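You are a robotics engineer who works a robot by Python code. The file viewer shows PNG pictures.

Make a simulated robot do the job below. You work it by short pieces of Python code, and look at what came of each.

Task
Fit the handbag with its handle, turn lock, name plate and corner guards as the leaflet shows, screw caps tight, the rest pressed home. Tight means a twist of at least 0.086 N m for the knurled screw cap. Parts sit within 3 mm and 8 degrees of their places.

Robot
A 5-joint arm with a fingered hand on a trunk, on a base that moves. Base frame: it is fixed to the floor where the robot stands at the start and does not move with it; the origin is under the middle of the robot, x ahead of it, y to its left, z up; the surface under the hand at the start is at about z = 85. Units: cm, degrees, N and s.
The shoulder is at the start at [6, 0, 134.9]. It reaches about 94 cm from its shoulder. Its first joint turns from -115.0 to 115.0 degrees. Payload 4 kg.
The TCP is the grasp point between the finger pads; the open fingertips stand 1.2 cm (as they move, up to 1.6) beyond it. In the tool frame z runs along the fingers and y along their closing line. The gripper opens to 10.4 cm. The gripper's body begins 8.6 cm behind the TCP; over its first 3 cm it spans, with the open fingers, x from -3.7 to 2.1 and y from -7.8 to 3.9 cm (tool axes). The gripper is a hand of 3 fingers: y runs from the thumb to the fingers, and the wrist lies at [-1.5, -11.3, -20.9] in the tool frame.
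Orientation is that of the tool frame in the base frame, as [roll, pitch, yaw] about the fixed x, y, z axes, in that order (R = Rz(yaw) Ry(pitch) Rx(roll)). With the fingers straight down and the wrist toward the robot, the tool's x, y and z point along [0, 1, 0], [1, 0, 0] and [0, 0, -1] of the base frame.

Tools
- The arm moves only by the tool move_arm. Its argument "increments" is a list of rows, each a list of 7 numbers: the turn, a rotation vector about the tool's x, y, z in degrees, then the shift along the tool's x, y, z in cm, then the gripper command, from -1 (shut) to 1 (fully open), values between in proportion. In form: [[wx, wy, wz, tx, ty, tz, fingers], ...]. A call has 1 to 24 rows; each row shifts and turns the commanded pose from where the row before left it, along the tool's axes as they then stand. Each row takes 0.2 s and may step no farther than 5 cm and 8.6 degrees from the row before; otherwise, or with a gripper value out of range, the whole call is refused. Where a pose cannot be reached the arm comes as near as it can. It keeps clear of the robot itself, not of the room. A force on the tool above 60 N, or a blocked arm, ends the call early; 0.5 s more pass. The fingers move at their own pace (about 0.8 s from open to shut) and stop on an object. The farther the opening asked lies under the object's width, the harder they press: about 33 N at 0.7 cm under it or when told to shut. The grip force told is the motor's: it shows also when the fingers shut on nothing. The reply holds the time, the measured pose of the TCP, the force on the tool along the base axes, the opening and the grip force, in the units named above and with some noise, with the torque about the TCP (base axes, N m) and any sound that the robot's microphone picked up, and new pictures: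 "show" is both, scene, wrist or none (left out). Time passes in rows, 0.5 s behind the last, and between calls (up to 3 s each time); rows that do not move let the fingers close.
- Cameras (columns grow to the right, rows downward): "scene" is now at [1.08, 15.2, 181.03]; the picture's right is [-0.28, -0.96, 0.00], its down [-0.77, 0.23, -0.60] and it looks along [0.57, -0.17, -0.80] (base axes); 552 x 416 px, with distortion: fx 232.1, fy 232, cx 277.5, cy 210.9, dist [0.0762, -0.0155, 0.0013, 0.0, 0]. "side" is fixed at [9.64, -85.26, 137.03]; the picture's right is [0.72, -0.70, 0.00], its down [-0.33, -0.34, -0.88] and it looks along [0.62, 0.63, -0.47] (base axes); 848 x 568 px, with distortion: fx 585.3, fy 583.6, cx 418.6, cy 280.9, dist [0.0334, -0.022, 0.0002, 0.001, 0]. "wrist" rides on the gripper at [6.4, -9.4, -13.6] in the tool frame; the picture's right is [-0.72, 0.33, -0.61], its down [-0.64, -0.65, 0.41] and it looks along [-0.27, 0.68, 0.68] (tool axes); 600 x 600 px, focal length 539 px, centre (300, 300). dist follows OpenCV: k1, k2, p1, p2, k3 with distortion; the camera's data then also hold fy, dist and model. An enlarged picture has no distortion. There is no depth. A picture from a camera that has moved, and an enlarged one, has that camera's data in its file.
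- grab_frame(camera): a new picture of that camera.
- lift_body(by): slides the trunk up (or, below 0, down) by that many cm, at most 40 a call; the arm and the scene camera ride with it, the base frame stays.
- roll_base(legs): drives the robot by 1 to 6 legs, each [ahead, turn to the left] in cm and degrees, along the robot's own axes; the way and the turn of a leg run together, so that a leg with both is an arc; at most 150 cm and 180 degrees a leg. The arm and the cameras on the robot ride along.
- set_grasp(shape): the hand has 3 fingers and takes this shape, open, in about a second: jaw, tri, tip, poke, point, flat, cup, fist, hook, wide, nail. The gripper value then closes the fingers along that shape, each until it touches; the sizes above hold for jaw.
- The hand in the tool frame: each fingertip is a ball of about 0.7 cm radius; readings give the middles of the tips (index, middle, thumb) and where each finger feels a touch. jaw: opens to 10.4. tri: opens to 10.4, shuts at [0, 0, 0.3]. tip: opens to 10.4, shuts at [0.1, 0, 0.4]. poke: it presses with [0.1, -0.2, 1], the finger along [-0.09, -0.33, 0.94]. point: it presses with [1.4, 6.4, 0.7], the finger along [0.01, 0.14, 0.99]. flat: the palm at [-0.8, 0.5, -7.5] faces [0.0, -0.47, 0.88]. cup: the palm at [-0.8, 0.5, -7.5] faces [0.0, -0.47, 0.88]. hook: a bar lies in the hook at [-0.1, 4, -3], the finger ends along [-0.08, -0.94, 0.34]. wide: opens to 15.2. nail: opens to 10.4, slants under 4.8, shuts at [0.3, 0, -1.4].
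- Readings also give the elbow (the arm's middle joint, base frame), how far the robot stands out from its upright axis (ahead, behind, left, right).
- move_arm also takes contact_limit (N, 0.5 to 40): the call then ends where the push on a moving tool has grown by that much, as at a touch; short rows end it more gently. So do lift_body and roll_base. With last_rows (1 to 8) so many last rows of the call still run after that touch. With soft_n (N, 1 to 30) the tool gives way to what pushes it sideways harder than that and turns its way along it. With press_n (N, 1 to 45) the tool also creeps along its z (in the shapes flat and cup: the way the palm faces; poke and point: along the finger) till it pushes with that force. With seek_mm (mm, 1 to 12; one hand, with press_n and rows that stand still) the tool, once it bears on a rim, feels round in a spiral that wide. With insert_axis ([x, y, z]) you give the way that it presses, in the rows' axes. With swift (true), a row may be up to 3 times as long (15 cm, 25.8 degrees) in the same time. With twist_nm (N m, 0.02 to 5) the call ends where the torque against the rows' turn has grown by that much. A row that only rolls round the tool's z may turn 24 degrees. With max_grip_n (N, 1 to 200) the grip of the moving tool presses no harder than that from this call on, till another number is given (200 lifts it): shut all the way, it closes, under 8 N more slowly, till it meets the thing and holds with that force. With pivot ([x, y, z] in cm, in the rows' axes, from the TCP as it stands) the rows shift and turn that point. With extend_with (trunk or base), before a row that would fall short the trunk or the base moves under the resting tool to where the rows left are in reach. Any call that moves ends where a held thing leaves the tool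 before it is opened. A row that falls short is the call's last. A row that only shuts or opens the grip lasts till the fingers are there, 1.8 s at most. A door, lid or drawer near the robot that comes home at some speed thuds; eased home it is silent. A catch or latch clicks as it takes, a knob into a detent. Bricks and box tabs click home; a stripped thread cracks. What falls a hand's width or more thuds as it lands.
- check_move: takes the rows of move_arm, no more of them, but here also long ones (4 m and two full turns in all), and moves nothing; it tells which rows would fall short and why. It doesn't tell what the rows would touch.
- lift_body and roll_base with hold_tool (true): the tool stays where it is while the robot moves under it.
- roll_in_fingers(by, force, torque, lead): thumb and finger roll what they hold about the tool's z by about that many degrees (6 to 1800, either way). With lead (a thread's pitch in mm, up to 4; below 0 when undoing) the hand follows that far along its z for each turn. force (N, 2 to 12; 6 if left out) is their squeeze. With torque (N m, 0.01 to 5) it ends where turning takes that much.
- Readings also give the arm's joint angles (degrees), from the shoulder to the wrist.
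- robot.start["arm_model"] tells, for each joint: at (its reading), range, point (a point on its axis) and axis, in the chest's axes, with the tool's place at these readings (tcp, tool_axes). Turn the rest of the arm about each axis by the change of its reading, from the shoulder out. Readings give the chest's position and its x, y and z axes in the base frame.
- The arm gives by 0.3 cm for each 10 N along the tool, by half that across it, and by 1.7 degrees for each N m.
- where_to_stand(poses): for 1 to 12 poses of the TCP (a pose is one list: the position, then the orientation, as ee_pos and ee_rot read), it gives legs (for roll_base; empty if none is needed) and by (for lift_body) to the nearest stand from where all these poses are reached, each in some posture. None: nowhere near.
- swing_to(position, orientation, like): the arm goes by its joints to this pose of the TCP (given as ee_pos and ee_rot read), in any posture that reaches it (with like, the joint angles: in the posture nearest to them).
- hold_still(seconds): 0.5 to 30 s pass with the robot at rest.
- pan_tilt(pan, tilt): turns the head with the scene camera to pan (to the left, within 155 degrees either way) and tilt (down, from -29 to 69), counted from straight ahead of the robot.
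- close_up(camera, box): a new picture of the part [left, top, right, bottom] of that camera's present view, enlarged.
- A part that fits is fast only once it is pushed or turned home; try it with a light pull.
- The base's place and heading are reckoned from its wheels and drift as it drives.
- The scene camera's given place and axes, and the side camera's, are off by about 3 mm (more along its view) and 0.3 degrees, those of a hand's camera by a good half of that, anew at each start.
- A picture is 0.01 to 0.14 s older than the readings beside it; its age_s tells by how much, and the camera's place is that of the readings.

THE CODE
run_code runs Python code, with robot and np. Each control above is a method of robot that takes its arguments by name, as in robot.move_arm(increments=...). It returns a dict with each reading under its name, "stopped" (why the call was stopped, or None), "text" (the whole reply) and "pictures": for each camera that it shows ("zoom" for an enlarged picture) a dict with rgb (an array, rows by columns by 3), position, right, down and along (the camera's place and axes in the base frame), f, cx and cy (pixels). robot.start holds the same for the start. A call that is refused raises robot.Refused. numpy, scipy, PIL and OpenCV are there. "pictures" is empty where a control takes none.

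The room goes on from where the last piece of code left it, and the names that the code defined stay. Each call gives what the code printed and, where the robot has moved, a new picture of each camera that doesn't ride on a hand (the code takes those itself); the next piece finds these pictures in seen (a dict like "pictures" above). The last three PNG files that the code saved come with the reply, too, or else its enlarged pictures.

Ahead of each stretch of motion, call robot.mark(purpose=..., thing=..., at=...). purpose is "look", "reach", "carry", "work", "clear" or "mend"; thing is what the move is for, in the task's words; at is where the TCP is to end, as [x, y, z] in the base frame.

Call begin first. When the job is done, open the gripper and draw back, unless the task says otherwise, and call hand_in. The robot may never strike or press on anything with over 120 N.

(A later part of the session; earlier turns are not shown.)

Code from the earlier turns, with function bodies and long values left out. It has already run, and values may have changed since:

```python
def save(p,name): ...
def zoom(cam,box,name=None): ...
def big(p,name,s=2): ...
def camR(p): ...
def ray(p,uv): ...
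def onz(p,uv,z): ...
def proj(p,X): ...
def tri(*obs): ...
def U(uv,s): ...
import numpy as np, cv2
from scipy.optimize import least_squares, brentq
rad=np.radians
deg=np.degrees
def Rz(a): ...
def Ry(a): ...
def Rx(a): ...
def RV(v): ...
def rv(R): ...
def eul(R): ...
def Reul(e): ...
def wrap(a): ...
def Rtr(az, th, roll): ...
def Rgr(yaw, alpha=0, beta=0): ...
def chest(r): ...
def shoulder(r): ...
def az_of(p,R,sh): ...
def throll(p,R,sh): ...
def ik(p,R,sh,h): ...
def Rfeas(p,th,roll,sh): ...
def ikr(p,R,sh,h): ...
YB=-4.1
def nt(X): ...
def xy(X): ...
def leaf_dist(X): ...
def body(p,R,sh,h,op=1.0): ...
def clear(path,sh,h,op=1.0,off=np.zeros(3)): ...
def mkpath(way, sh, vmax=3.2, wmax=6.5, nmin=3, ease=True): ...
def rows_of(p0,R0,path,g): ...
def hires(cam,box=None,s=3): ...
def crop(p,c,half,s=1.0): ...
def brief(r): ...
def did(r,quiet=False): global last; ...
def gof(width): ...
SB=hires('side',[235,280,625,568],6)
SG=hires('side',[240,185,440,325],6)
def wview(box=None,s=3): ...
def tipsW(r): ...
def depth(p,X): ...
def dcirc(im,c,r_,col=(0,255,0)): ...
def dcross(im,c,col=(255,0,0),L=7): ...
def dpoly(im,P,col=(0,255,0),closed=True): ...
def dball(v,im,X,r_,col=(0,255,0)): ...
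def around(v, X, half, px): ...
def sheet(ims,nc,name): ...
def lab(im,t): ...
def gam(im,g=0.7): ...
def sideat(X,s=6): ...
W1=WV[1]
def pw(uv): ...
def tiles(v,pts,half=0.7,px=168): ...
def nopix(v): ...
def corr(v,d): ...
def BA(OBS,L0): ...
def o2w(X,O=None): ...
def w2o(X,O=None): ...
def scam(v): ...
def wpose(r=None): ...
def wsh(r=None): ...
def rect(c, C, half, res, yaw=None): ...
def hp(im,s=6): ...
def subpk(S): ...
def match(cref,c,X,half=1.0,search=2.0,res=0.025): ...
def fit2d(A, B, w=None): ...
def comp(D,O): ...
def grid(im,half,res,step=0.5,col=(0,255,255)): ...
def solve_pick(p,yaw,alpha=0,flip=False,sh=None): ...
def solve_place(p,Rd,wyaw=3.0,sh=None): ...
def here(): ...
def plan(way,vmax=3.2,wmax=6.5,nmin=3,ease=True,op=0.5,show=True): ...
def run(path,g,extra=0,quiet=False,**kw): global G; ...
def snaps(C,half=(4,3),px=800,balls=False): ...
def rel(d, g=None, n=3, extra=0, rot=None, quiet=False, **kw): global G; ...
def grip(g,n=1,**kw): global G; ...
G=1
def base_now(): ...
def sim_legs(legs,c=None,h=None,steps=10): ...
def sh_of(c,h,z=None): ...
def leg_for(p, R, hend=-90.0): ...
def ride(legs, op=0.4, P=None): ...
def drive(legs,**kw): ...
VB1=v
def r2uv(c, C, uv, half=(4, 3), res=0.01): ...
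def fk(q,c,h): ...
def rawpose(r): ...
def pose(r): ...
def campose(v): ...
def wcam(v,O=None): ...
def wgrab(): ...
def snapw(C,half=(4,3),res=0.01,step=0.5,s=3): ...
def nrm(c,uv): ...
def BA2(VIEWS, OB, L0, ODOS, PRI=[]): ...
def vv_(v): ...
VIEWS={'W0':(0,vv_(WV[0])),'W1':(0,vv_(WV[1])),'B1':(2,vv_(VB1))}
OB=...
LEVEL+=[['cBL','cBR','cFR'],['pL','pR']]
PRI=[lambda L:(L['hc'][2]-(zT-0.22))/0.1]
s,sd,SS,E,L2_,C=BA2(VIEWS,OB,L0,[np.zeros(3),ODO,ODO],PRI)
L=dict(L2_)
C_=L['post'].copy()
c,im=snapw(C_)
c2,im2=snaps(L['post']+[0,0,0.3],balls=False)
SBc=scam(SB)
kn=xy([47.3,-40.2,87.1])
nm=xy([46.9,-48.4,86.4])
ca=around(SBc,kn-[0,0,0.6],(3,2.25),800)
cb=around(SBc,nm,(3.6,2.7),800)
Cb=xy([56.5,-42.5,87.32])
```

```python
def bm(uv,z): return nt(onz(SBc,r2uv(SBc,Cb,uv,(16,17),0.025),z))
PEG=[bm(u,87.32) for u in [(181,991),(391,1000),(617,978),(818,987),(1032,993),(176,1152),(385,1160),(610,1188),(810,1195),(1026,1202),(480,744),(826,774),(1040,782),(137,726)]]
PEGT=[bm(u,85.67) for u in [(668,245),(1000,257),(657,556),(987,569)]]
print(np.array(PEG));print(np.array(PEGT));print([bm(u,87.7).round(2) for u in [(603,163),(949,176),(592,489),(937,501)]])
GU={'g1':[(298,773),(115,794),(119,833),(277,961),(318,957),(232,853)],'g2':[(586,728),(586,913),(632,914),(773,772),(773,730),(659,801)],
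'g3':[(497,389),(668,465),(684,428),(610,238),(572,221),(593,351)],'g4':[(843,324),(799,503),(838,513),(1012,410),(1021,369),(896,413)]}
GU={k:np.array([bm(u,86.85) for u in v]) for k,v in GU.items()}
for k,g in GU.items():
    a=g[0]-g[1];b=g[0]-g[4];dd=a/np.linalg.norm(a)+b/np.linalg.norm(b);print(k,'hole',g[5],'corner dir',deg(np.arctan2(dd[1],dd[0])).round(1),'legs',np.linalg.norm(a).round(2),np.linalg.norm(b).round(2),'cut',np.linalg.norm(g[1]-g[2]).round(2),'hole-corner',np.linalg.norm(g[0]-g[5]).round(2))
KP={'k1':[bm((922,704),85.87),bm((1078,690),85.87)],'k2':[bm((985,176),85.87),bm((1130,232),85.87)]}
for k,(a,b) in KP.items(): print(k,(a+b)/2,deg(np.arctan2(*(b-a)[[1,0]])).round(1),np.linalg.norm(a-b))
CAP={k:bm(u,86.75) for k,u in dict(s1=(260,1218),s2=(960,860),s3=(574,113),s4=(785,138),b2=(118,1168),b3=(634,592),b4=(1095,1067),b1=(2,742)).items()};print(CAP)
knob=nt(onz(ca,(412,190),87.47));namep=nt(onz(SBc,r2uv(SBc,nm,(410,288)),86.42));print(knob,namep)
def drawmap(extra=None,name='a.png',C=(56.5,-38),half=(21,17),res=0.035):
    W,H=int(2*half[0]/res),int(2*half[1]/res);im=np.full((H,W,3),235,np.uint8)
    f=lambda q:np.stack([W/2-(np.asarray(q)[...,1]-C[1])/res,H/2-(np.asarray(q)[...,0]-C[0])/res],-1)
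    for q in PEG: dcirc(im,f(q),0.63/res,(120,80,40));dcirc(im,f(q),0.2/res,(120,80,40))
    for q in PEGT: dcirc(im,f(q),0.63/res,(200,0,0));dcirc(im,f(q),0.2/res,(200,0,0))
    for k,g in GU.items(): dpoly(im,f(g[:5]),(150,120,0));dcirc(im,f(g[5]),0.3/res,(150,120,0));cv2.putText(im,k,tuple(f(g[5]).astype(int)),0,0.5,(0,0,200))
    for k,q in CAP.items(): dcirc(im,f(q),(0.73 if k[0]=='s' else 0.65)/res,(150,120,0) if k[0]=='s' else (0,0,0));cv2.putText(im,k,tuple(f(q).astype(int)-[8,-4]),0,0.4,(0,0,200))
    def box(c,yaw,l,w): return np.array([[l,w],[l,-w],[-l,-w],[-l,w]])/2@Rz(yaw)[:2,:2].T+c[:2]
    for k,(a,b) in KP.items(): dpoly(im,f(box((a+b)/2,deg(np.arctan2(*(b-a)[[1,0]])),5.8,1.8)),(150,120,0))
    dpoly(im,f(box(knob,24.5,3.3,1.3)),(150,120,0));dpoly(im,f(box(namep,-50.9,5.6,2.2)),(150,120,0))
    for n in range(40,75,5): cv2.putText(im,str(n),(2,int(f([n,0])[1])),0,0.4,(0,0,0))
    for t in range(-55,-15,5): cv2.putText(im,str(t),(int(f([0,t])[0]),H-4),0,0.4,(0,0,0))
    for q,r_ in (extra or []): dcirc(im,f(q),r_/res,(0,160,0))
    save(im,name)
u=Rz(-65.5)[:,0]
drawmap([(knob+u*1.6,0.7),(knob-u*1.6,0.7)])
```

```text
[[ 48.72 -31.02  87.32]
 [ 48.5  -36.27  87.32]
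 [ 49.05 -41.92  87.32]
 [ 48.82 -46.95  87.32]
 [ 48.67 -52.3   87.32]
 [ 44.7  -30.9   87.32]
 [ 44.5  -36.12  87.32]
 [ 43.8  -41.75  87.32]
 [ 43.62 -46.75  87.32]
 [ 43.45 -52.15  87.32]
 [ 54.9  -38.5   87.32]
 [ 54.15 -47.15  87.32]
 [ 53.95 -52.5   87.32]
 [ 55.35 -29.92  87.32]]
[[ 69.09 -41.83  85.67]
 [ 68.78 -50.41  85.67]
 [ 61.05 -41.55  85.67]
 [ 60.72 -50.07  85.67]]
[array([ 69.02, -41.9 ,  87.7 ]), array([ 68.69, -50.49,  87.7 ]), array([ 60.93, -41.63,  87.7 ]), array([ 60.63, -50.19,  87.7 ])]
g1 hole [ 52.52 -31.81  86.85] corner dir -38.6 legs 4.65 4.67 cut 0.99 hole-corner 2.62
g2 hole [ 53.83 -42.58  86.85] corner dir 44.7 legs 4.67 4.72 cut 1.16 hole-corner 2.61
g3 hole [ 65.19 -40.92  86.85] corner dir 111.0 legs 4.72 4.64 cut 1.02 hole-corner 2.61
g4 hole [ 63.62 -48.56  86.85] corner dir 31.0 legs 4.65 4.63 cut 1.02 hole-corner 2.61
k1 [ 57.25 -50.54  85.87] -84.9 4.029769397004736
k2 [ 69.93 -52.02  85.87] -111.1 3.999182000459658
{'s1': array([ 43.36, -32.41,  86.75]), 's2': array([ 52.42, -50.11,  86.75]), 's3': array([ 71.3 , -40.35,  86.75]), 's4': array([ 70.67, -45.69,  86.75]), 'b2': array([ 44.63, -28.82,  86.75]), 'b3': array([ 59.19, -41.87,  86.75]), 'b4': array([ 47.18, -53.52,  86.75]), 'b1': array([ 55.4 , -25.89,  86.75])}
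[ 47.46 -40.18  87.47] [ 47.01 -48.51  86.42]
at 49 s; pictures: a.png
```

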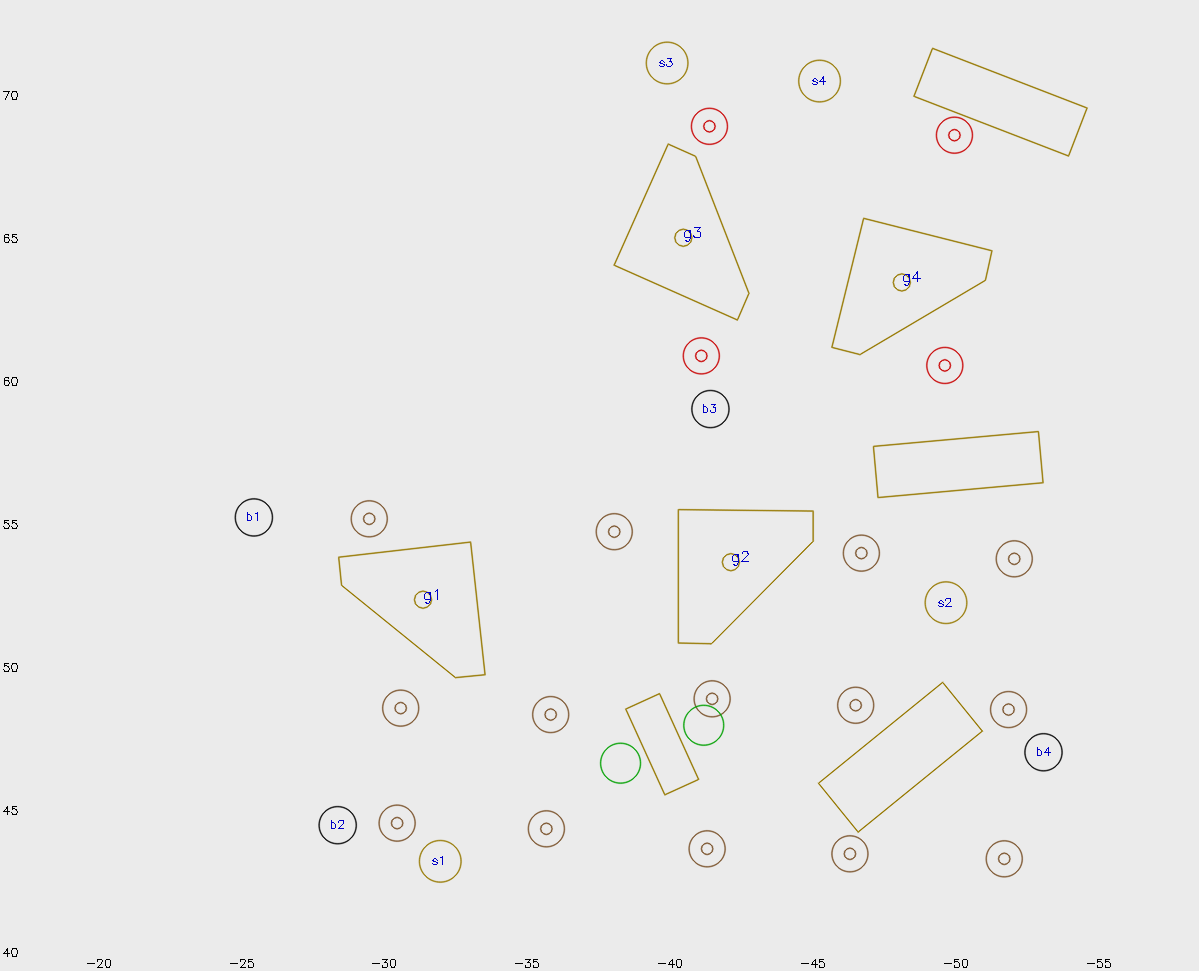

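```python
def dirv(a): return Rz(a)[:,0]
kyaw=24.5
gk=knob+dirv(kyaw)*-0.55;gk[2]=87.37;gk=xy(gk)
R,th,ro,b=solve_pick(gk,YB+kyaw-90);print(th,ro,b,ikr(gk,R,*wsh())['az']-YB)
p,th0,ro0=here()
robot.mark(purpose='reach',thing='turn lock knob',at=gk.round(1).tolist())
path=plan([(p+[0,0,3.5],th0,ro0),(xy([67,-8,101.5]),th0,ro0),(xy([57,-29,98]),(th0+th)/2,(ro0+ro)/2),(gk+[0,0,5.5],th,ro),(gk+[0,0,2.6],th,ro)],vmax=3.6)
n=len(path);g=np.interp(np.arange(n),[0,2,n-5],[G,G,gof(1.9)])
print(robot.check_move(increments=rows_of(*wpose(),path,g))['text'])
run(path,g)
c,im=snapw(xy(knob));c2,im2=snaps(xy(knob)+[0,0,0.8],balls=True);sheet([im,im2],2,'a.png')
```

```text
39.876474207225414 25.578943257863965 -16.06970535440071 -45.32924535592838
rows 20 clear {'fore': 4.6, 'upper': 28.3, 'hand': 5.4, 'cam': 4.4, 'tip': 15.9, 'fing': 12.0} qmin [-91.  51.  78. -11.  -1.  53.] qmax [-44.9  61.   92.9   9.8  25.6  58.7]
every row is in reach
fingertips at the last pose, as now bent (base frame): [[46.3, -46.0, 89.7], [42.7, -44.1, 95.5], [44.2, -40.7, 89.9]]
t 53.2 pos [45.26, -43.43, 89.93] rot [179.9, -16.2, 22.2] F [-0.5, 0.1, -0.1] M [-0.01, 0.01, 0.01] w 1.88 gf 0.0 stop None
  q [-44.9, 61.3, 0.0, 89.9, 0.0, -11.2, 25.6] base [-0.43, 8.81, -92.7] chest [-0.53, 8.77, 125.92] -92.57 tips [[-0.01, 1.7, 0.44], [-0.95, -0.36, -4.67], [-0.04, -1.73, 0.36]] {"joints allow a turn about the tool's z of": [0.0, 0.0]}
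  nt [ 47.15 -40.52  89.97] err [ 0.18 -0.12  0.  ] rot err [-0.07 -0.12  0.02]
at 53 s; pictures: scene, side, a.png
```

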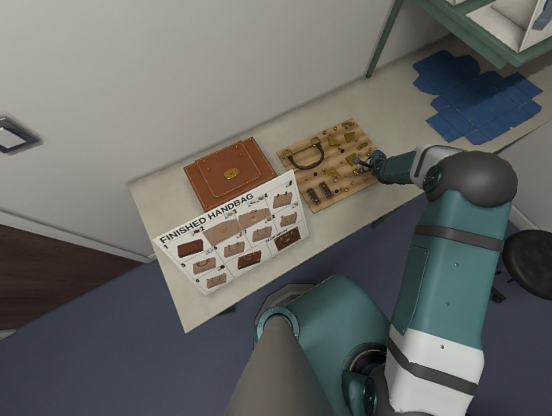

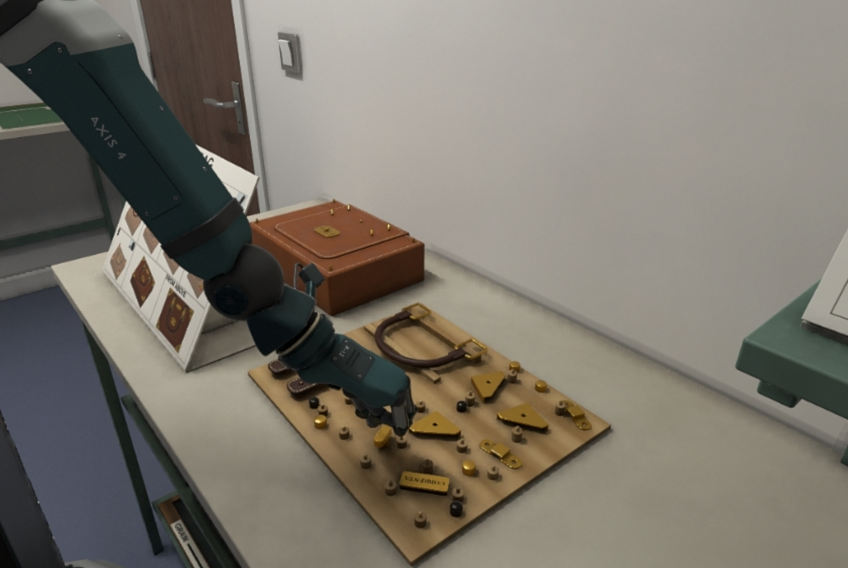

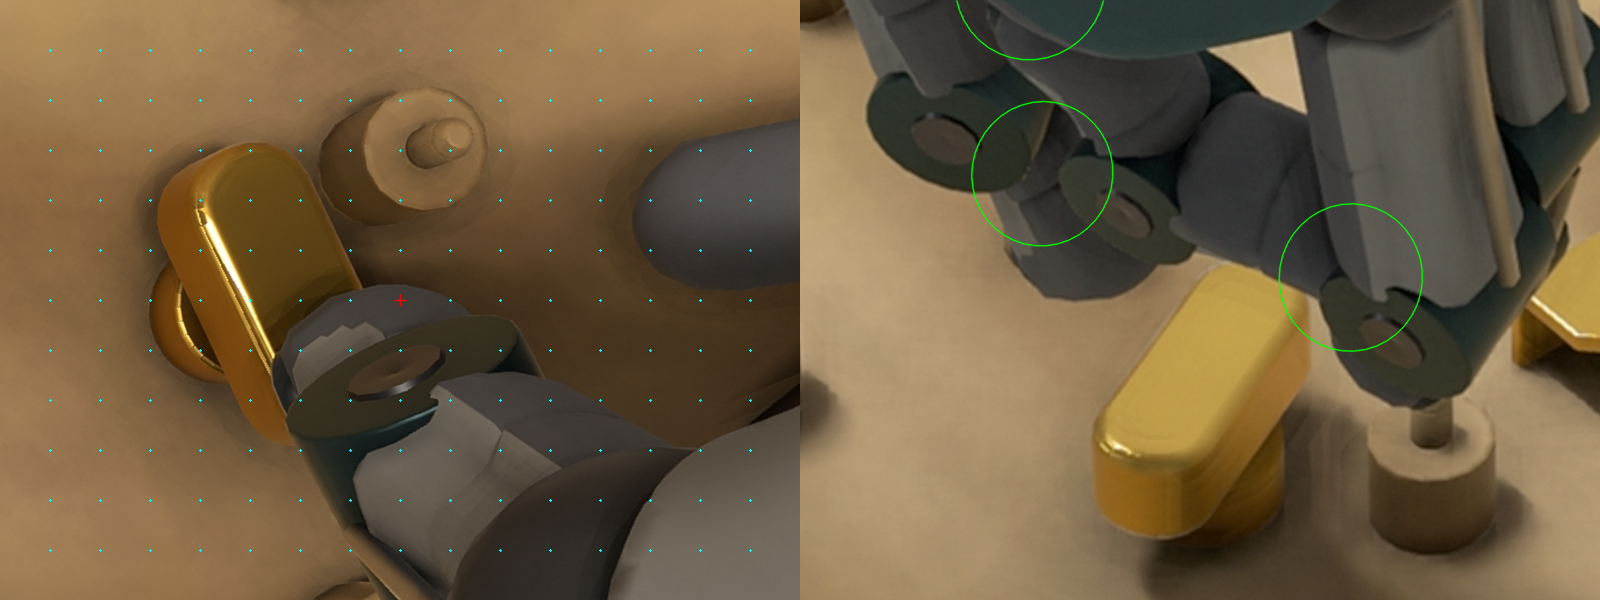

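```python
VK=wview();cK=wcam(VK)
save(cv2.resize(VK['rgb'],(800,800),interpolation=cv2.INTER_AREA),'b.png')
cand={'P%d'%i:xy(q) for i,q in enumerate(PEG)};cand.update({'T%d'%i:xy([q[0]-.08,q[1]-.08,87.7]) for i,q in enumerate(PEGT)});cand.update({k+'h':xy(g[5]) for k,g in GU.items()})
sel={k:X for k,X in cand.items() if 60<proj(cK,X+xy([0,1,0]))[0]<1740 and 60<proj(cK,X+xy([0,1,0]))[1]<1740}
print(list(sel))
csK,i1=tiles(cK,{k:X+xy([0,1,0]) for k,X in sel.items()},0.8,160);csKS,i2=tiles(SBc,sel,0.8,160)
n=-(-len(sel)//8)*8
pad=[np.zeros((160,160,3),np.uint8)]*(n-len(sel))
sheet(i1+pad+i2+pad,8,'a.png')
```

```text
['P1', 'P2', 'P3', 'P4', 'P7', 'P8', 'P9', 'P10', 'P11', 'P12', 'T1', 'T2', 'T3', 'g2h', 'g4h']
at 53 s; pictures: b.png, a.png
```

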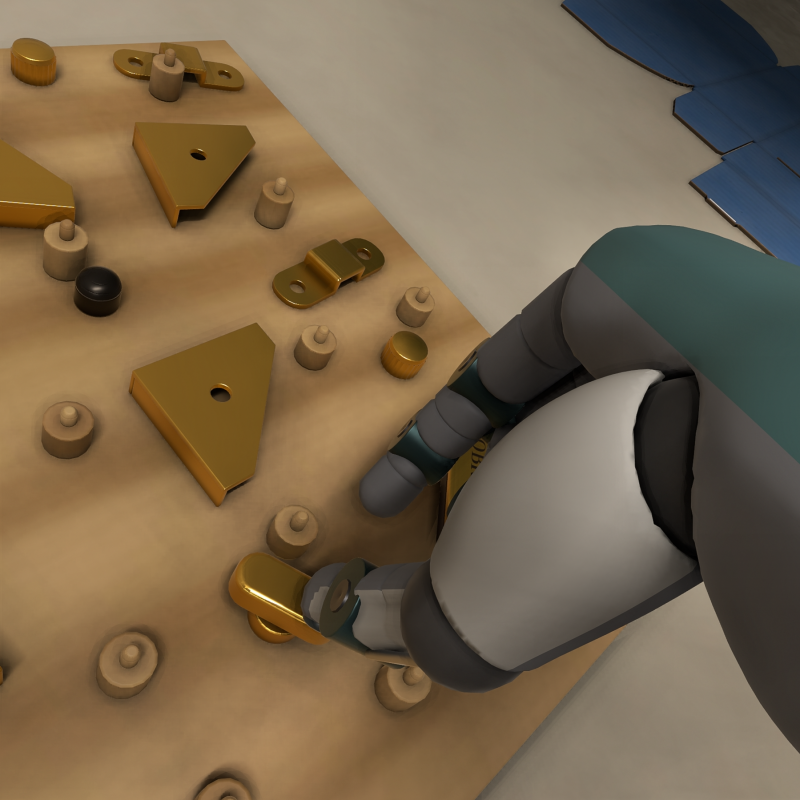

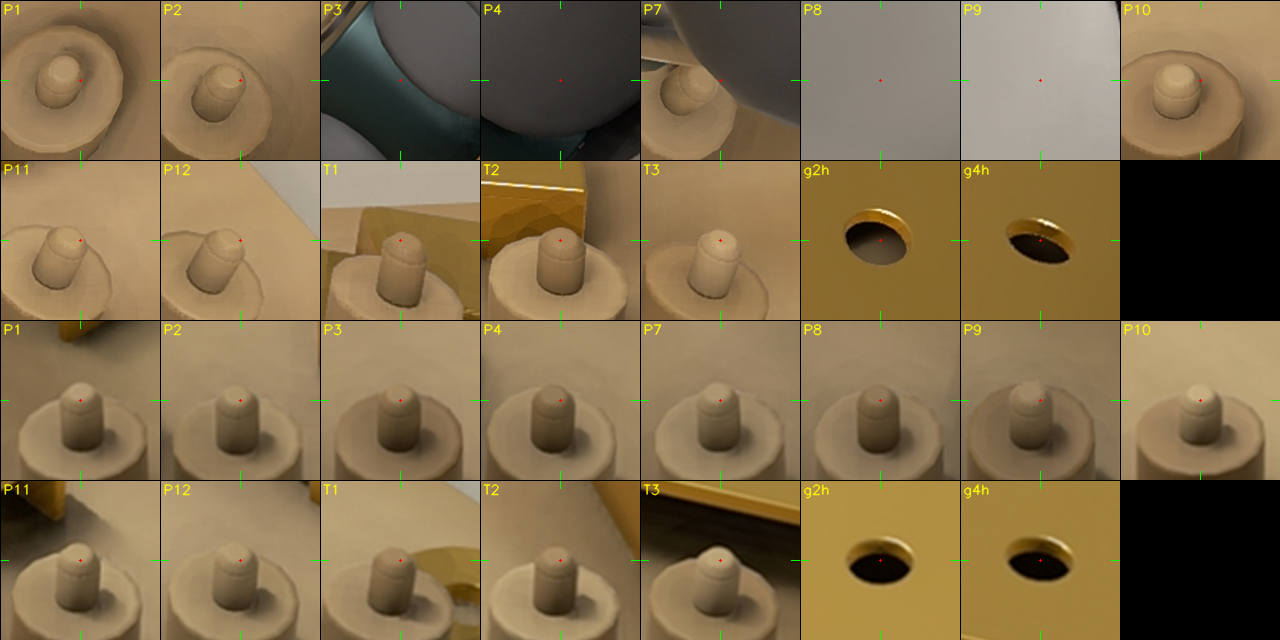

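```python
kw2=dict(P1=(64,69),P2=(228,77),P10=(1178,76),P11=(67,238),P12=(228,239),T1=(403,241),T2=(561,237),T3=(719,239),g2h=(878,237),g4h=(1041,240))
ks2=dict(P1=(81,392),P2=(238,396),P10=(1200,394),P11=(78,553),P12=(235,554),T1=(394,557),T2=(556,556),T3=(717,556),g2h=(880,561),g4h=(1039,559))
VIEWS['K1']=(2,vv_(VK))
for n in kw2:
    OB+=[('K1',nrm(csK[n],np.array(kw2[n])%160),n,0.02),('side',nrm(csKS[n],np.array(ks2[n])%160),n,0.02)];L[n]=cand[n]
LEVEL[1]=['pegA','pegB','pegZ','P1','P2','P11','P12'];LEVEL+=[['T1','T2','T3'],['g1h','g2h','g4h']]
s,sd,SS,E,L3,C=BA2(VIEWS,OB,L,[np.zeros(3),SS[1],SS[2]],PRI)
print(s.x[:12],sd[:12],SS,np.sqrt(np.mean(s.fun**2)),np.abs(s.fun).max());print({k:e.round(2).tolist() for k,e in E.items()})
for n in L3: print(n,nt(L3[n]),end='; ')
```

```text
[-0.04  0.02 -0.21 -0.05  0.11  0.02  0.04 -0.18  0.09  0.09 -0.14  0.13] [0.05 0.06 0.07 0.09 0.08 0.07 0.12 0.13 0.22 0.08 0.09 0.09] [[ 0.    0.    0.  ]
 [-0.08 -0.61 -1.14]
 [-0.06 -0.   -1.54]] 0.3692644917086925 1.6678184467397994
{'B1': [-0.01, -0.01, -0.02, -0.0, 0.01, -0.03], 'K1': [0.02, -0.03, -0.01, -0.01, -0.01, -0.0], 'W0': [-0.05, 0.04, 0.03, -0.02, 0.03, 0.06], 'W1': [-0.0, 0.01, -0.01, 0.02, 0.01, -0.04], 'W3': [0.01, -0.0, -0.01, 0.0, -0.0, 0.01]}
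LB [77.99 11.68 94.7 ]; LF [74.02 11.7  94.71]; P1 [ 48.64 -36.11  87.29]; P10 [ 55.07 -38.27  87.2 ]; P11 [ 54.25 -46.96  87.28]; P12 [ 54.04 -52.3   87.28]; P2 [ 49.13 -41.77  87.28]; RB [77.94 -2.01 94.71]; RF [73.97 -1.95 94.71]; T1 [ 68.7  -50.35  87.7 ]; T2 [ 60.99 -41.52  87.7 ]; T3 [ 60.67 -50.02  87.7 ]; bFL [ 41.39 -15.69  85.63]; bFR [ 39.94 -54.74  85.64]; bagFRbot [59.48 -9.66 85.09]; bagFRtop [59.48 -9.53 92.63]; cBL [78.64 18.32 93.88]; cBR [78.57 -8.52 93.88]; cFR [60.79 -8.37 93.88]; g1h [ 52.59 -31.7   86.81]; g2h [ 53.87 -42.5   86.81]; g4h [ 63.67 -48.46  86.81]; hc [68.03  4.31 99.28]; hl [68.06  6.1  99.42]; lkL [ 55.79 -19.41  87.  ]; lkR [ 55.66 -23.01  87.  ]; name [76.29  4.9  93.83]; p1a [ 45.24 -19.11  87.31]; p1b [ 49.27 -19.26  87.3 ]; p2a [ 45.03 -24.91  87.29]; p2b [ 49.04 -25.06  87.29]; pL [68.49  6.73 93.73]; pR [68.43  3.03 93.73]; pegA [ 48.83 -30.88  87.29]; pegB [ 44.83 -30.72  87.29]; pegZ [ 43.51 -51.87  87.28]; post [68.49  4.92 94.23]; railL [ 60.74 -17.42  86.44];
at 53 s; pictures: none, as the robot has not moved
```

```python
old=SBc;DW=s.x[:6];DS=s.x[6:12];ODO=SS[2].copy();L=dict(L3);SBc=scam(SB);ZBD=85.63
def upd(q,dz=-0.04): q=np.array(q,float);return nt(onz(SBc,proj(old,xy(q)),q[2]+dz))
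PEG=[upd(q) for q in PEG];PEGT=[upd(q) for q in PEGT];GU={k:np.array([upd(q) for q in g]) for k,g in GU.items()};KP={k:[upd(q) for q in v] for k,v in KP.items()};CAP={k:upd(q) for k,q in CAP.items()};knob=upd(knob);namep=upd(namep)
def keep(n,v): c=dict(C[n]);c['rgb']=v['rgb'];return c
REF=keep('W1',W1);BREF=keep('B1',VB1);KREF=keep('K1',VK)
print(knob,namep,PEG[2],GU['g2'][5],KP,nt(wpose()[0]))
c=wcam(VK);save(grid(rect(c,xy(knob),(4,3),0.01),(4,3),0.01),'a.png')
```

```text
[ 47.52 -40.08  87.43] [ 47.07 -48.4   86.38] [ 49.11 -41.83  87.28] [ 53.89 -42.49  86.81] {'k1': [array([ 57.12, -48.44,  85.83]), array([ 57.49, -52.44,  85.83])], 'k2': [array([ 70.69, -50.07,  85.83]), array([ 69.26, -53.8 ,  85.83])]} [ 47.06 -41.37  89.97]
at 53 s; pictures: a.png
```

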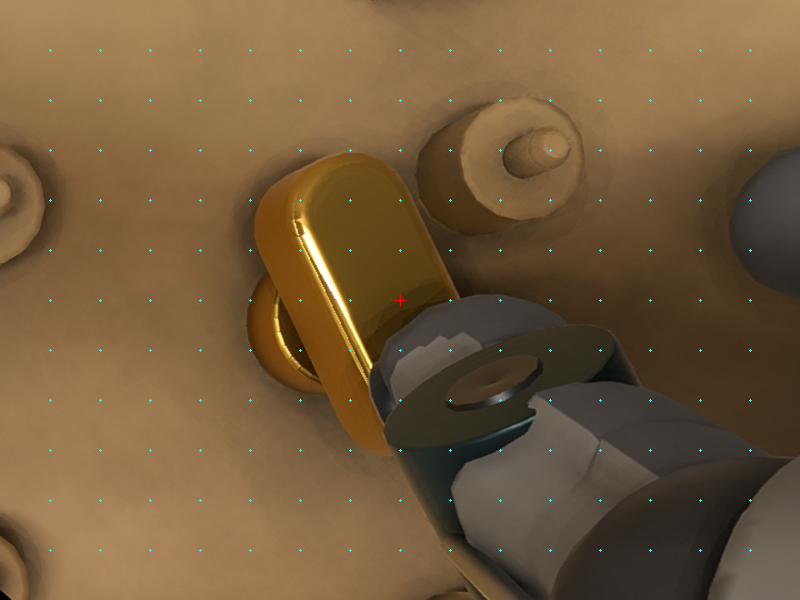

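```python
kyaw=26.3
gk=knob+dirv(kyaw)*-0.62+dirv(kyaw-90)*-0.05;gk[2]=87.42;gk=xy(gk)
R,th,ro,b=solve_pick(gk,YB+kyaw-90);print(th,ro,b)
path=plan([(gk+[0,0,1.7],th,ro),(gk,th,ro)],vmax=0.5,nmin=7)
run(path,gof(1.7),contact_limit=3)
c,im=snapw(xy(knob));c2,im2=snaps(xy(knob),balls=True);sheet([im,im2],2,'a.png')
```

```text
39.604278856311836 24.390783509640304 -15.26281759915566
rows 8 clear {'fore': 20.9, 'upper': 32.9, 'hand': 21.8, 'cam': 18.5, 'tip': 28.1, 'fing': 26.0} qmin [-46.  61.  89. -13.  24.  54.] qmax [-45.1  64.   90.7 -11.   25.4  54.7]
t 55.3 pos [45.21, -42.24, 87.52] rot [-179.9, -15.3, 23.8] F [-1.0, 0.0, -0.7] M [0.01, 0.02, 0.04] w 1.48 gf 0.0 stop None
  q [-45.6, 64.2, 0.0, 89.4, 0.0, -13.2, 24.4] base [-0.43, 8.81, -92.7] chest [-0.54, 8.79, 125.92] -92.56 tips [[0.01, 1.5, 0.38], [-0.95, -0.36, -4.67], [-0.01, -1.6, 0.22]] {"joints allow a turn about the tool's z of": [0.0, 0.0]}
  nt [ 46.96 -40.21  87.48] err [0.02 0.1  0.06] rot err [ 0.04 -0.    0.05]
at 55 s; pictures: scene, side, a.png
```

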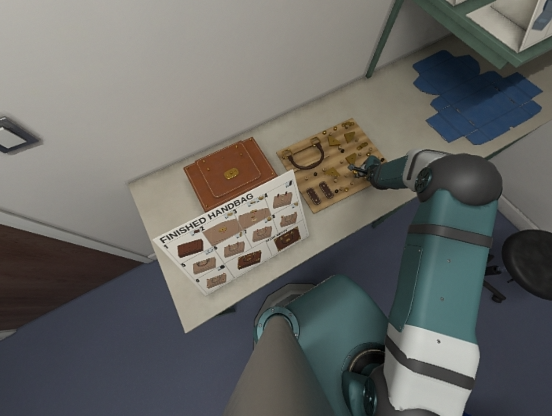

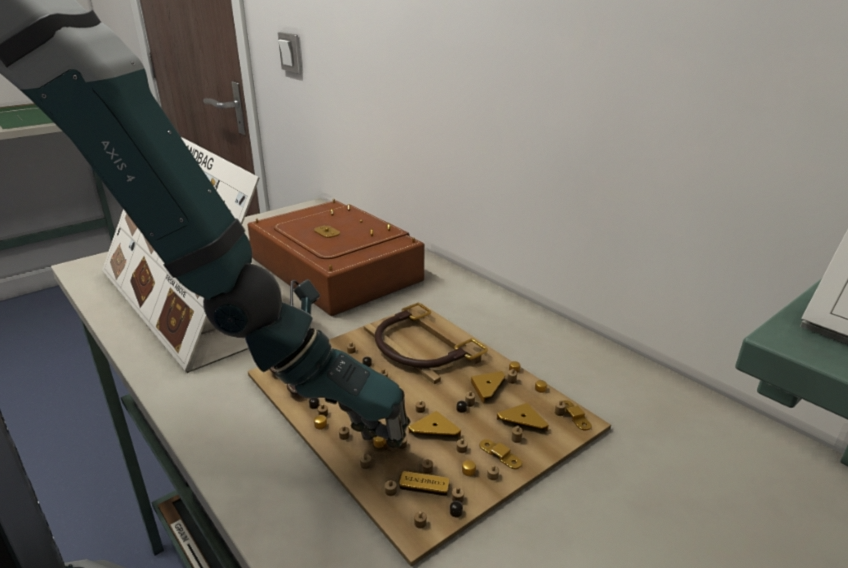

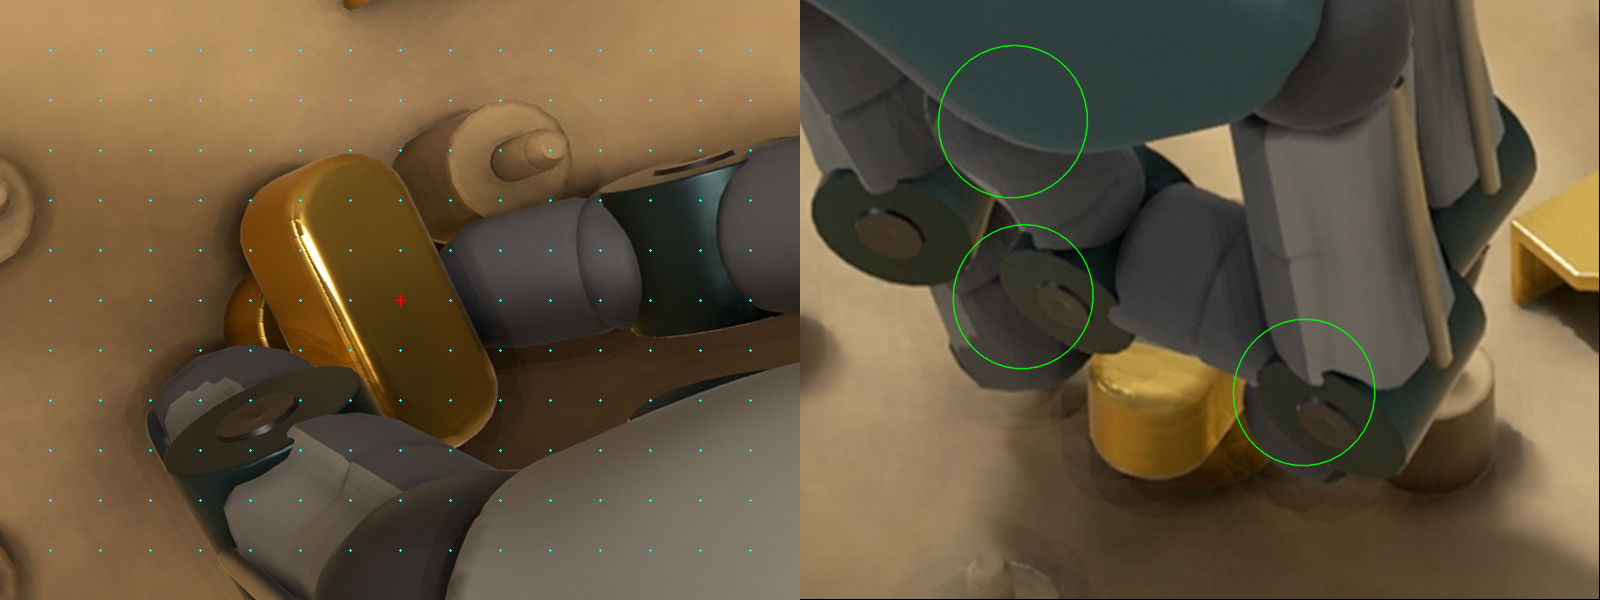

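```python
grip(-1,2,max_grip_n=14)
Pg,Rg=wpose()
robot.mark(purpose='carry',thing='turn lock knob',at=[68.6,0.6,95.3])
rel([0,0,2.5],n=4)
K_=xy(knob)+(wpose()[0]-Pg)
c,im=snapw(K_);c2,im2=snaps(K_-[0,0,0.6]);sheet([im,im2],2,'a.png')
```

```text
t 56.6 pos [45.23, -42.24, 87.47] rot [-179.9, -15.3, 23.8] F [0.0, -1.0, 0.0] M [0.0, -0.02, 0.02] w 0.81 gf 14.4 stop None
  q [-45.6, 64.2, 0.0, 89.4, 0.0, -13.2, 24.5] base [-0.43, 8.81, -92.7] chest [-0.53, 8.78, 125.92] -92.56 tips [[0.17, 1.07, 0.4], [-0.88, -0.36, -5.29], [-0.04, -1.21, 0.26]] {'mean force': [-0.05, -0.3, -0.08], 'touch': [[0.08, 0.58, 0.39], None, [0.02, -0.69, 0.32]], "joints allow a turn about the tool's z of": [0.0, 0.0]}
t 57.9 pos [45.2, -42.22, 89.93] rot [-179.9, -15.3, 23.8] F [0.5, -0.5, -0.2] M [-0.03, 0.01, 0.03] w 0.81 gf 13.9 stop None
  q [-45.6, 60.5, 0.0, 91.8, 0.0, -11.9, 24.4] base [-0.43, 8.81, -92.7] chest [-0.52, 8.78, 125.92] -92.57 tips [[0.17, 1.07, 0.4], [-0.85, -0.21, -5.75], [-0.04, -1.21, 0.26]] {'touch': [[0.08, 0.57, 0.44], None, [-0.01, -0.67, 0.32]], "joints allow a turn about the tool's z of": [0.0, 0.0]}
  nt [ 46.92 -40.16  89.94] stop None
at 58 s; pictures: scene, side, a.png
```

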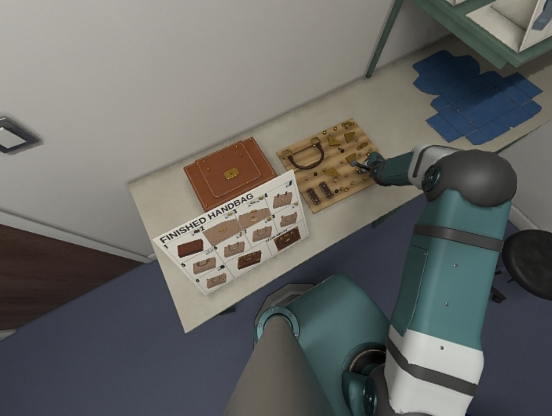

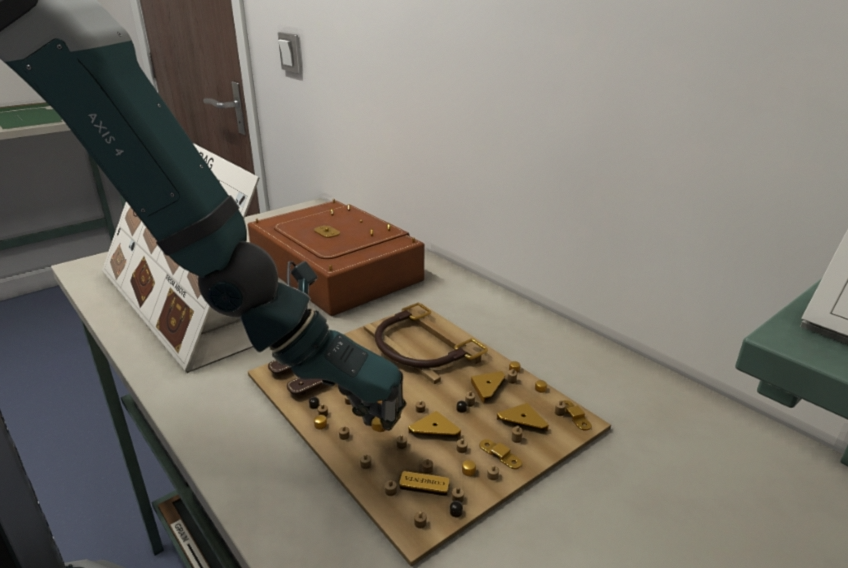

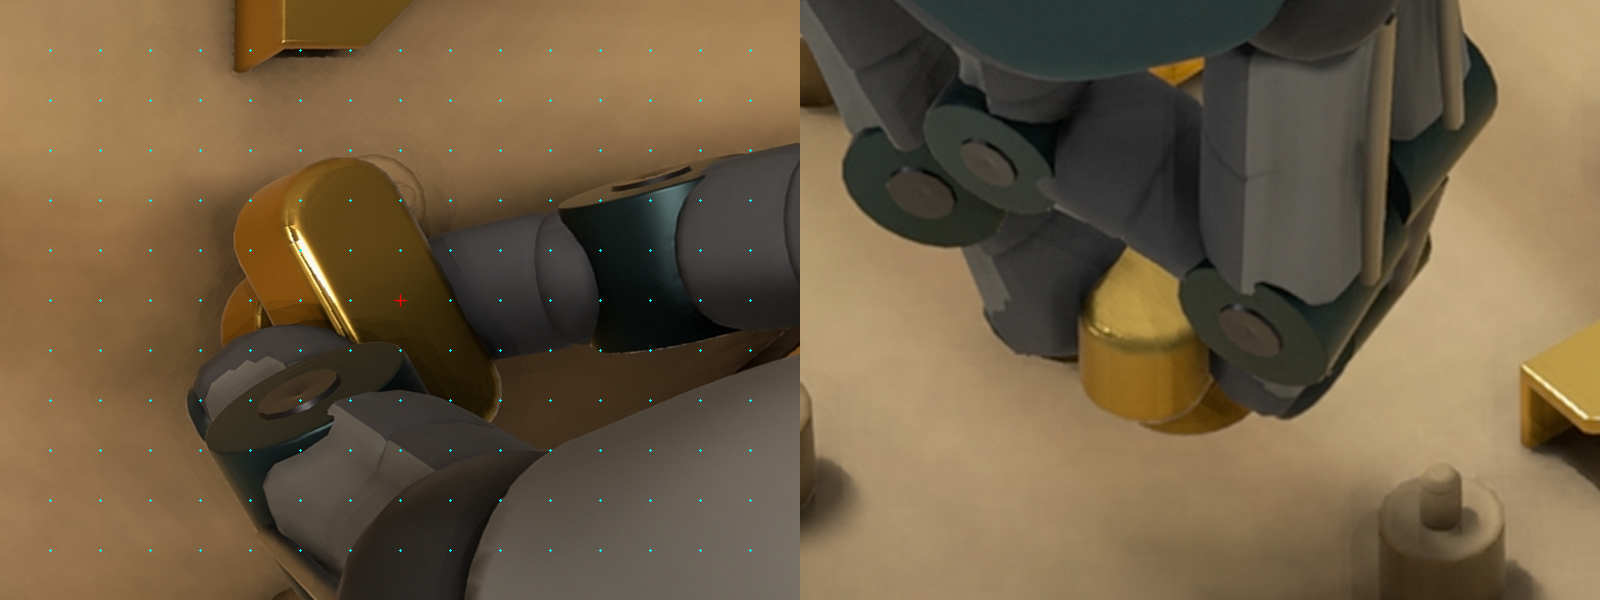

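```python
def carry_plan(pd,Rd,hend=-90.0):
    # returns the legs, and the pose to hold now so that the drive ends at (pd,Rd)
    legs=leg_for(pd,Rd,hend);c0,h0=base_now();c1,h1=sim_legs(legs)[-1]
    M=Rz(h0-h1);p=xy(np.r_[c0,0])+M@(pd-xy(np.r_[c1,0]));th,ro,off=throll(pd,Rd,sh_of(c1,h1))
    print('place q',ikr(pd,Rd,sh_of(c1,h1),h1+YB)['q'],'pre-drive tcp',nt(p));return legs,(p,th,ro)
p,R=wpose();koff=R.T@(K_+xy([0,0.03,0])-p)   # top centre of the knob in the tool frame
Rd=Rz(89.7-28.7)@R
pd=xy([68.49,4.92,100.3])-Rd@koff
legs,w=carry_plan(pd,Rd)
_,th,ro=here()
path=plan([(p+xy([3,2,5]),th,ro),(xy([64,-22,101]),th,ro),(xy([70,0,101.5]),th,ro),w],vmax=3.6,op=0.1)
ride(legs,0.1,path[-1])
fin=(pd-[0,0,5],Rd);c1,h1=sim_legs(legs)[-1];print('at post',clear([fin],sh_of(c1,h1),h1+YB,0.1))
```

```text
place q [-106.64   58.33   72.1    10.03   24.44] pre-drive tcp [ 68.37  26.41 100.33]
rows 25 clear {'fore': 6.8, 'upper': 29.4, 'hand': 6.6, 'cam': 7.6, 'tip': 19.5, 'fing': 14.6} qmin [-107.   52.   72.  -10.   24.   53.] qmax [-46.2  58.8  92.5  10.   24.4  60.5]
legs [[22.1, 0.0]] end base [ -0.97 -13.32] -90.0 tcp [ 68.37   4.37 100.33] clear {'fore': 6.8, 'upper': 29.4, 'hand': 7.1, 'cam': 7.6, 'tip': 20.4, 'fing': 15.5}
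at post {'fore': np.float64(2.7), 'upper': 26.1, 'hand': 4.0, 'cam': 6.9, 'tip': 22.9, 'fing': 18.0}
at 58 s; pictures: none, as the robot has not moved
```

```python
run(path,-1,quiet=True)
drive(legs)
src9=r'''
from scipy.spatial import cKDTree
BAGC=xy([69.6,4.9,0])
def dashes(c,z,res=0.02,thr=0.22):
    C0=BAGC+[0,0,z];half=(17,12.5);im=rect(c,C0,half,res).astype(np.float32)
    g=np.log(im[...,1]+im[...,2]+20)
    th=g-cv2.morphologyEx(g,cv2.MORPH_OPEN,cv2.getStructuringElement(cv2.MORPH_ELLIPSE,(13,13)))
    mx=cv2.dilate(th,np.ones((15,15),np.uint8))
    n,lb,stt,_=cv2.connectedComponentsWithStats(((th>thr)&(th>0.6*mx)).astype(np.uint8));out=[]
    for i in range(1,n):
        x,y,w,h,a=stt[i]
        if 0.008<a*res*res<0.06 and 0.2<np.hypot(w,h)*res<0.55:
            m=(lb[y:y+h,x:x+w]==i)*th[y:y+h,x:x+w];yy,xx=np.mgrid[y:y+h,x:x+w];u,v=(m*xx).sum()/m.sum(),(m*yy).sum()/m.sum()
            col=im[y:y+h,x:x+w][m>0].mean(0)
            if col[2]>0.45*col[0]: out.append(C0+xy([-(v-half[1]/res)*res,-(u-half[0]/res)*res,0]))
    return np.array(out)
def onflap(X): q=nt(X);return (np.abs(q[:,1]-4.9)<9.9)&(q[:,0]>62)
'''
open('kin9.py','w').write(src9);exec(src9)
SGc=scam(SG)
for z in (93.1,93.2,93.3,93.4):
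    a=dashes(SGc,z);b=dashes(BREF,z);a=a[onflap(a)];b=b[onflap(b)];d,i=cKDTree(a).query(b);print(z,len(a),len(b),np.median(d).round(3),nt(np.median(b-a[i],0)))
for z in (92.8,92.9,93.0,93.1):
    a=dashes(SGc,z);b=dashes(BREF,z);a=a[~onflap(a)];b=b[~onflap(b)];d,i=cKDTree(a).query(b);print(z,len(a),len(b),np.median(d).round(3),nt(np.median(b-a[i],0)))
im=rect(SGc,BAGC+[0,0,93.27],(17,12.5),0.03)
for cam,col in ((SGc,(0,255,0)),(BREF,(0,0,255))):
    for q in nt(dashes(cam,93.27)-BAGC): dcirc(im,(17/.03-q[1]/.03,12.5/.03-q[0]/.03),3,col)
save(im,'a.png')
```

```text
nt [ 68.3   26.16 100.14] err [-0.07 -0.25 -0.19] rot err [-0.22  0.24  0.07]
t 65.5 pos [68.38, 1.6, 100.16] rot [-179.7, -14.9, 85.0] F [0.1, 0.5, -0.8] M [-0.08, 0.0, -0.01] w 0.8 gf 14.1 stop None
  q [-106.5, 58.6, 0.0, 72.4, 0.0, 9.7, 24.2] base [-1.46, -12.72, -92.4] chest [-1.49, -12.9, 125.94] -92.42 tips [[0.17, 1.07, 0.4], [-0.85, -0.21, -5.75], [-0.02, -1.07, 0.14]] {'touch': [[0.12, 0.69, 0.37], None, [0.02, -0.57, 0.3]]}
  base [ -0.97 -12.96] -89.86194266658887 tcp [ 68.19   4.65 100.15]
93.1 136 89 0.665 [-0.14 -0.16  0.  ]
93.2 174 92 0.307 [-0.06  0.05  0.  ]
93.3 174 90 0.114 [-0.   -0.11  0.  ]
93.4 176 90 0.129 [0.04 0.11 0.  ]
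92.8 211 42 0.68 [-0.06 -0.47  0.  ]
92.9 213 35 0.29 [-0.03 -0.29  0.  ]
93.0 213 35 0.13 [ 0.02 -0.09  0.  ]
93.1 211 35 0.145 [0.05 0.11 0.  ]
at 66 s; pictures: scene, side, a.png
```

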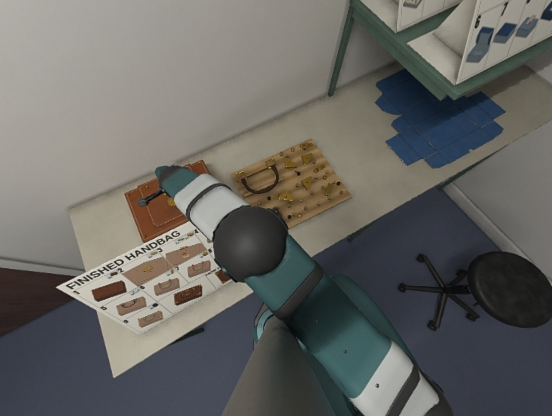

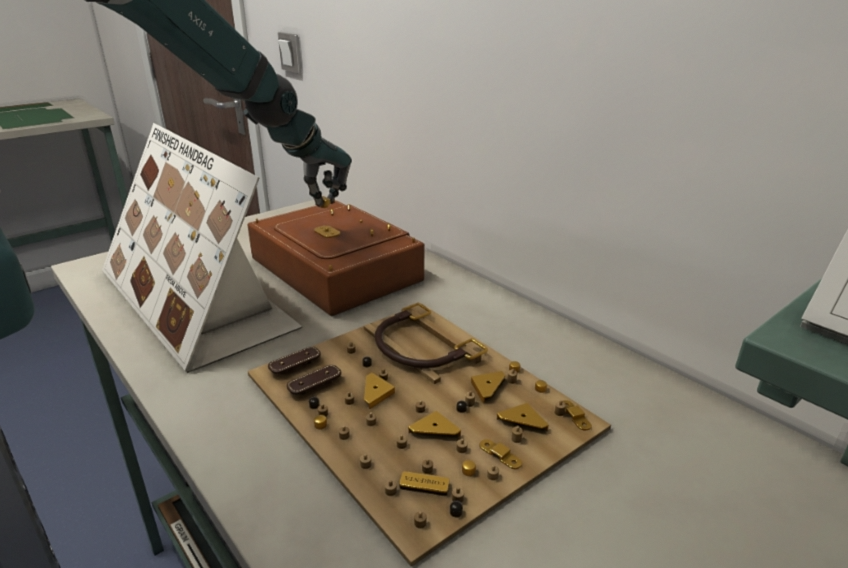

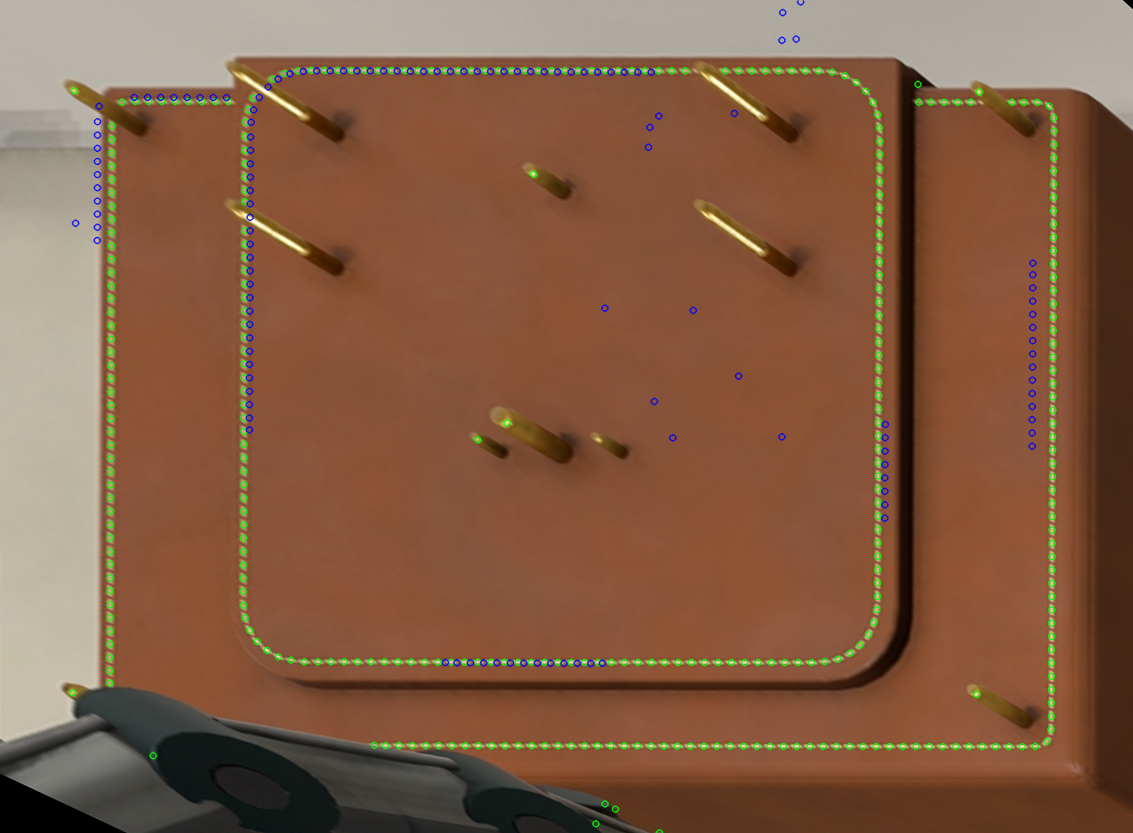

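```python
ZF,ZY=93.35,93.04
a=dashes(SGc,ZF);a=a[onflap(a)];b=dashes(SGc,ZY);b=b[~onflap(b)]
def tidy(a):
    d,_=cKDTree(a).query(a,k=3);return a[(np.abs(d[:,1]-0.4)<0.08)&(np.abs(d[:,2]-0.4)<0.1)]
DREF=np.r_[tidy(a),tidy(b)];DREF=DREF[nt(DREF)[:,0]>59.8];print(len(DREF))
src10=r'''
def locbag(v,span=2.5,update=True,verbose=True):
    global ODO
    c=wcam(v);X=dashes(c,93.2);uv=proj(c,X);P0=wpose(v['r'])[0]
    T={z:cKDTree(DREF[DREF[:,2]==z][:,:2]) for z in (ZF,ZY)};RF={z:DREF[DREF[:,2]==z] for z in (ZF,ZY)}
    def back(c,z):
        d=np.c_[(uv[:,0]-c['cx'])/c['f'],(uv[:,1]-c['cy'])/c['f'],np.ones(len(uv))]@camR(c);return c['position']+d*((z-c['position'][2])/d[:,2])[:,None]
    B={z:back(c,z) for z in (ZF,ZY)};best=(-1,)
    for an in np.arange(-2.5,2.51,0.25) if span>0.5 else [0]:
        acc=np.zeros((int(2*span/0.04)+1,)*2,np.float32)
        for z in (ZF,ZY):
            Q=(B[z]-P0)@Rz(an).T+P0;D=(RF[z][None,:,:2]-Q[:,None,:2]).reshape(-1,2);D=D[(np.abs(D)<span-0.02).all(1)]
            ij=np.round((D+span)/0.04).astype(int);np.add.at(acc,(ij[:,0],ij[:,1]),1)
        acc=cv2.GaussianBlur(acc,(0,0),1.3);k=np.unravel_index(acc.argmax(),acc.shape)
        if acc.max()>best[0]: best=(acc.max(),an,np.array(k)*0.04-span)
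    def cam(x):
        o=dict(c);M=RV(x[3:6]);o['position']=P0+M@(c['position']-P0)+x[:3];o['right'],o['down'],o['along']=camR(c)@M.T;return o
    x=np.r_[best[2],0,0,0,best[1]]
    for tol in (0.18,0.12,0.08):
        cc=cam(x);pr=[]
        for z in (ZF,ZY):
            d,i=T[z].query(back(cc,z)[:,:2]);pr+=[(k,RF[z][i[k]]) for k in np.where(d<tol)[0]]
        I=[k for k,_ in pr];Y=np.array([y for _,y in pr])
        s=least_squares(lambda x:np.r_[((proj(cam(x),Y)-uv[I])*depth(c,Y)[:,None]/c['f']).ravel()/0.06,x[2]/0.06,x[3:5]/0.08,x[5]/2,x[:2]/5],x);x=s.x
    if verbose: print('locbag n',len(I),'of',len(uv),'rms',(np.sqrt(np.mean(s.fun[:-6]**2))*0.06).round(3),'shift',nt(x[:3]),'rot',x[3:])
    if update and len(I)>14:
        ODO=comp(np.r_[(P0+x[:3]-Rz(x[5])@P0)[:2],x[5]],ODO)
    return cam(x),P0+x[:3]
def circ(C,r_,n=40,a0=0,a1=360): t=rad(np.linspace(a0,a1,n));return np.asarray(C)+r_*np.c_[np.cos(t),np.sin(t),0*t]
def rrect(l,w,r_,z):
    return np.vstack([circ([sx*(l/2-r_),sy*(w/2-r_),z],r_,7,a,a+90) for sx,sy,a in ((1,1,0),(-1,1,90),(-1,-1,180),(1,-1,270))])
def overlay(c,C,half,model,X,Rm,px=800,g=0.75,marks=()):
    cc=around(c,C,half,px);im=gam(cc['rgb'],g)
    for m in model: dpoly(im,proj(cc,m@Rm.T+X))
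    for m in marks: dpoly(im,proj(cc,m),(0,255,255))
    return cc,im
'''
open('kin10.py','w').write(src10);exec(src10)
v=wview();cw,Pt=locbag(v)
KNOB=[rrect(3.2,1.2,0.6,1.68),rrect(3.2,1.2,0.6,0.85),circ([0,0,0],0.77),circ([0,0,0.5],0.77)]
p,R=wpose();Xk=Pt+R@koff-[0,0,1.8];Rk=R@Rd.T@Rz(YB+89.7);print(nt(Pt),nt(Xk),eul(Rk))
cs=scam(sideat(Xk))
a1,i1=overlay(cw,Xk+[0,0,1],(2.4,1.8),KNOB,Xk,Rk);a2,i2=overlay(cs,Xk+[0,0,1],(2.4,1.8),KNOB,Xk,Rk);sheet([i1,i2],2,'a.png')
```

```text
353
locbag n 104 of 127 rms 0.016 shift [ 0.04 -0.57 -0.01] rot [ 0.06 -0.06 -0.15]
[ 68.23   4.08 100.14] [68.35  4.63 98.31] [ 0.23  0.28 85.67]
at 66 s; pictures: a.png
```

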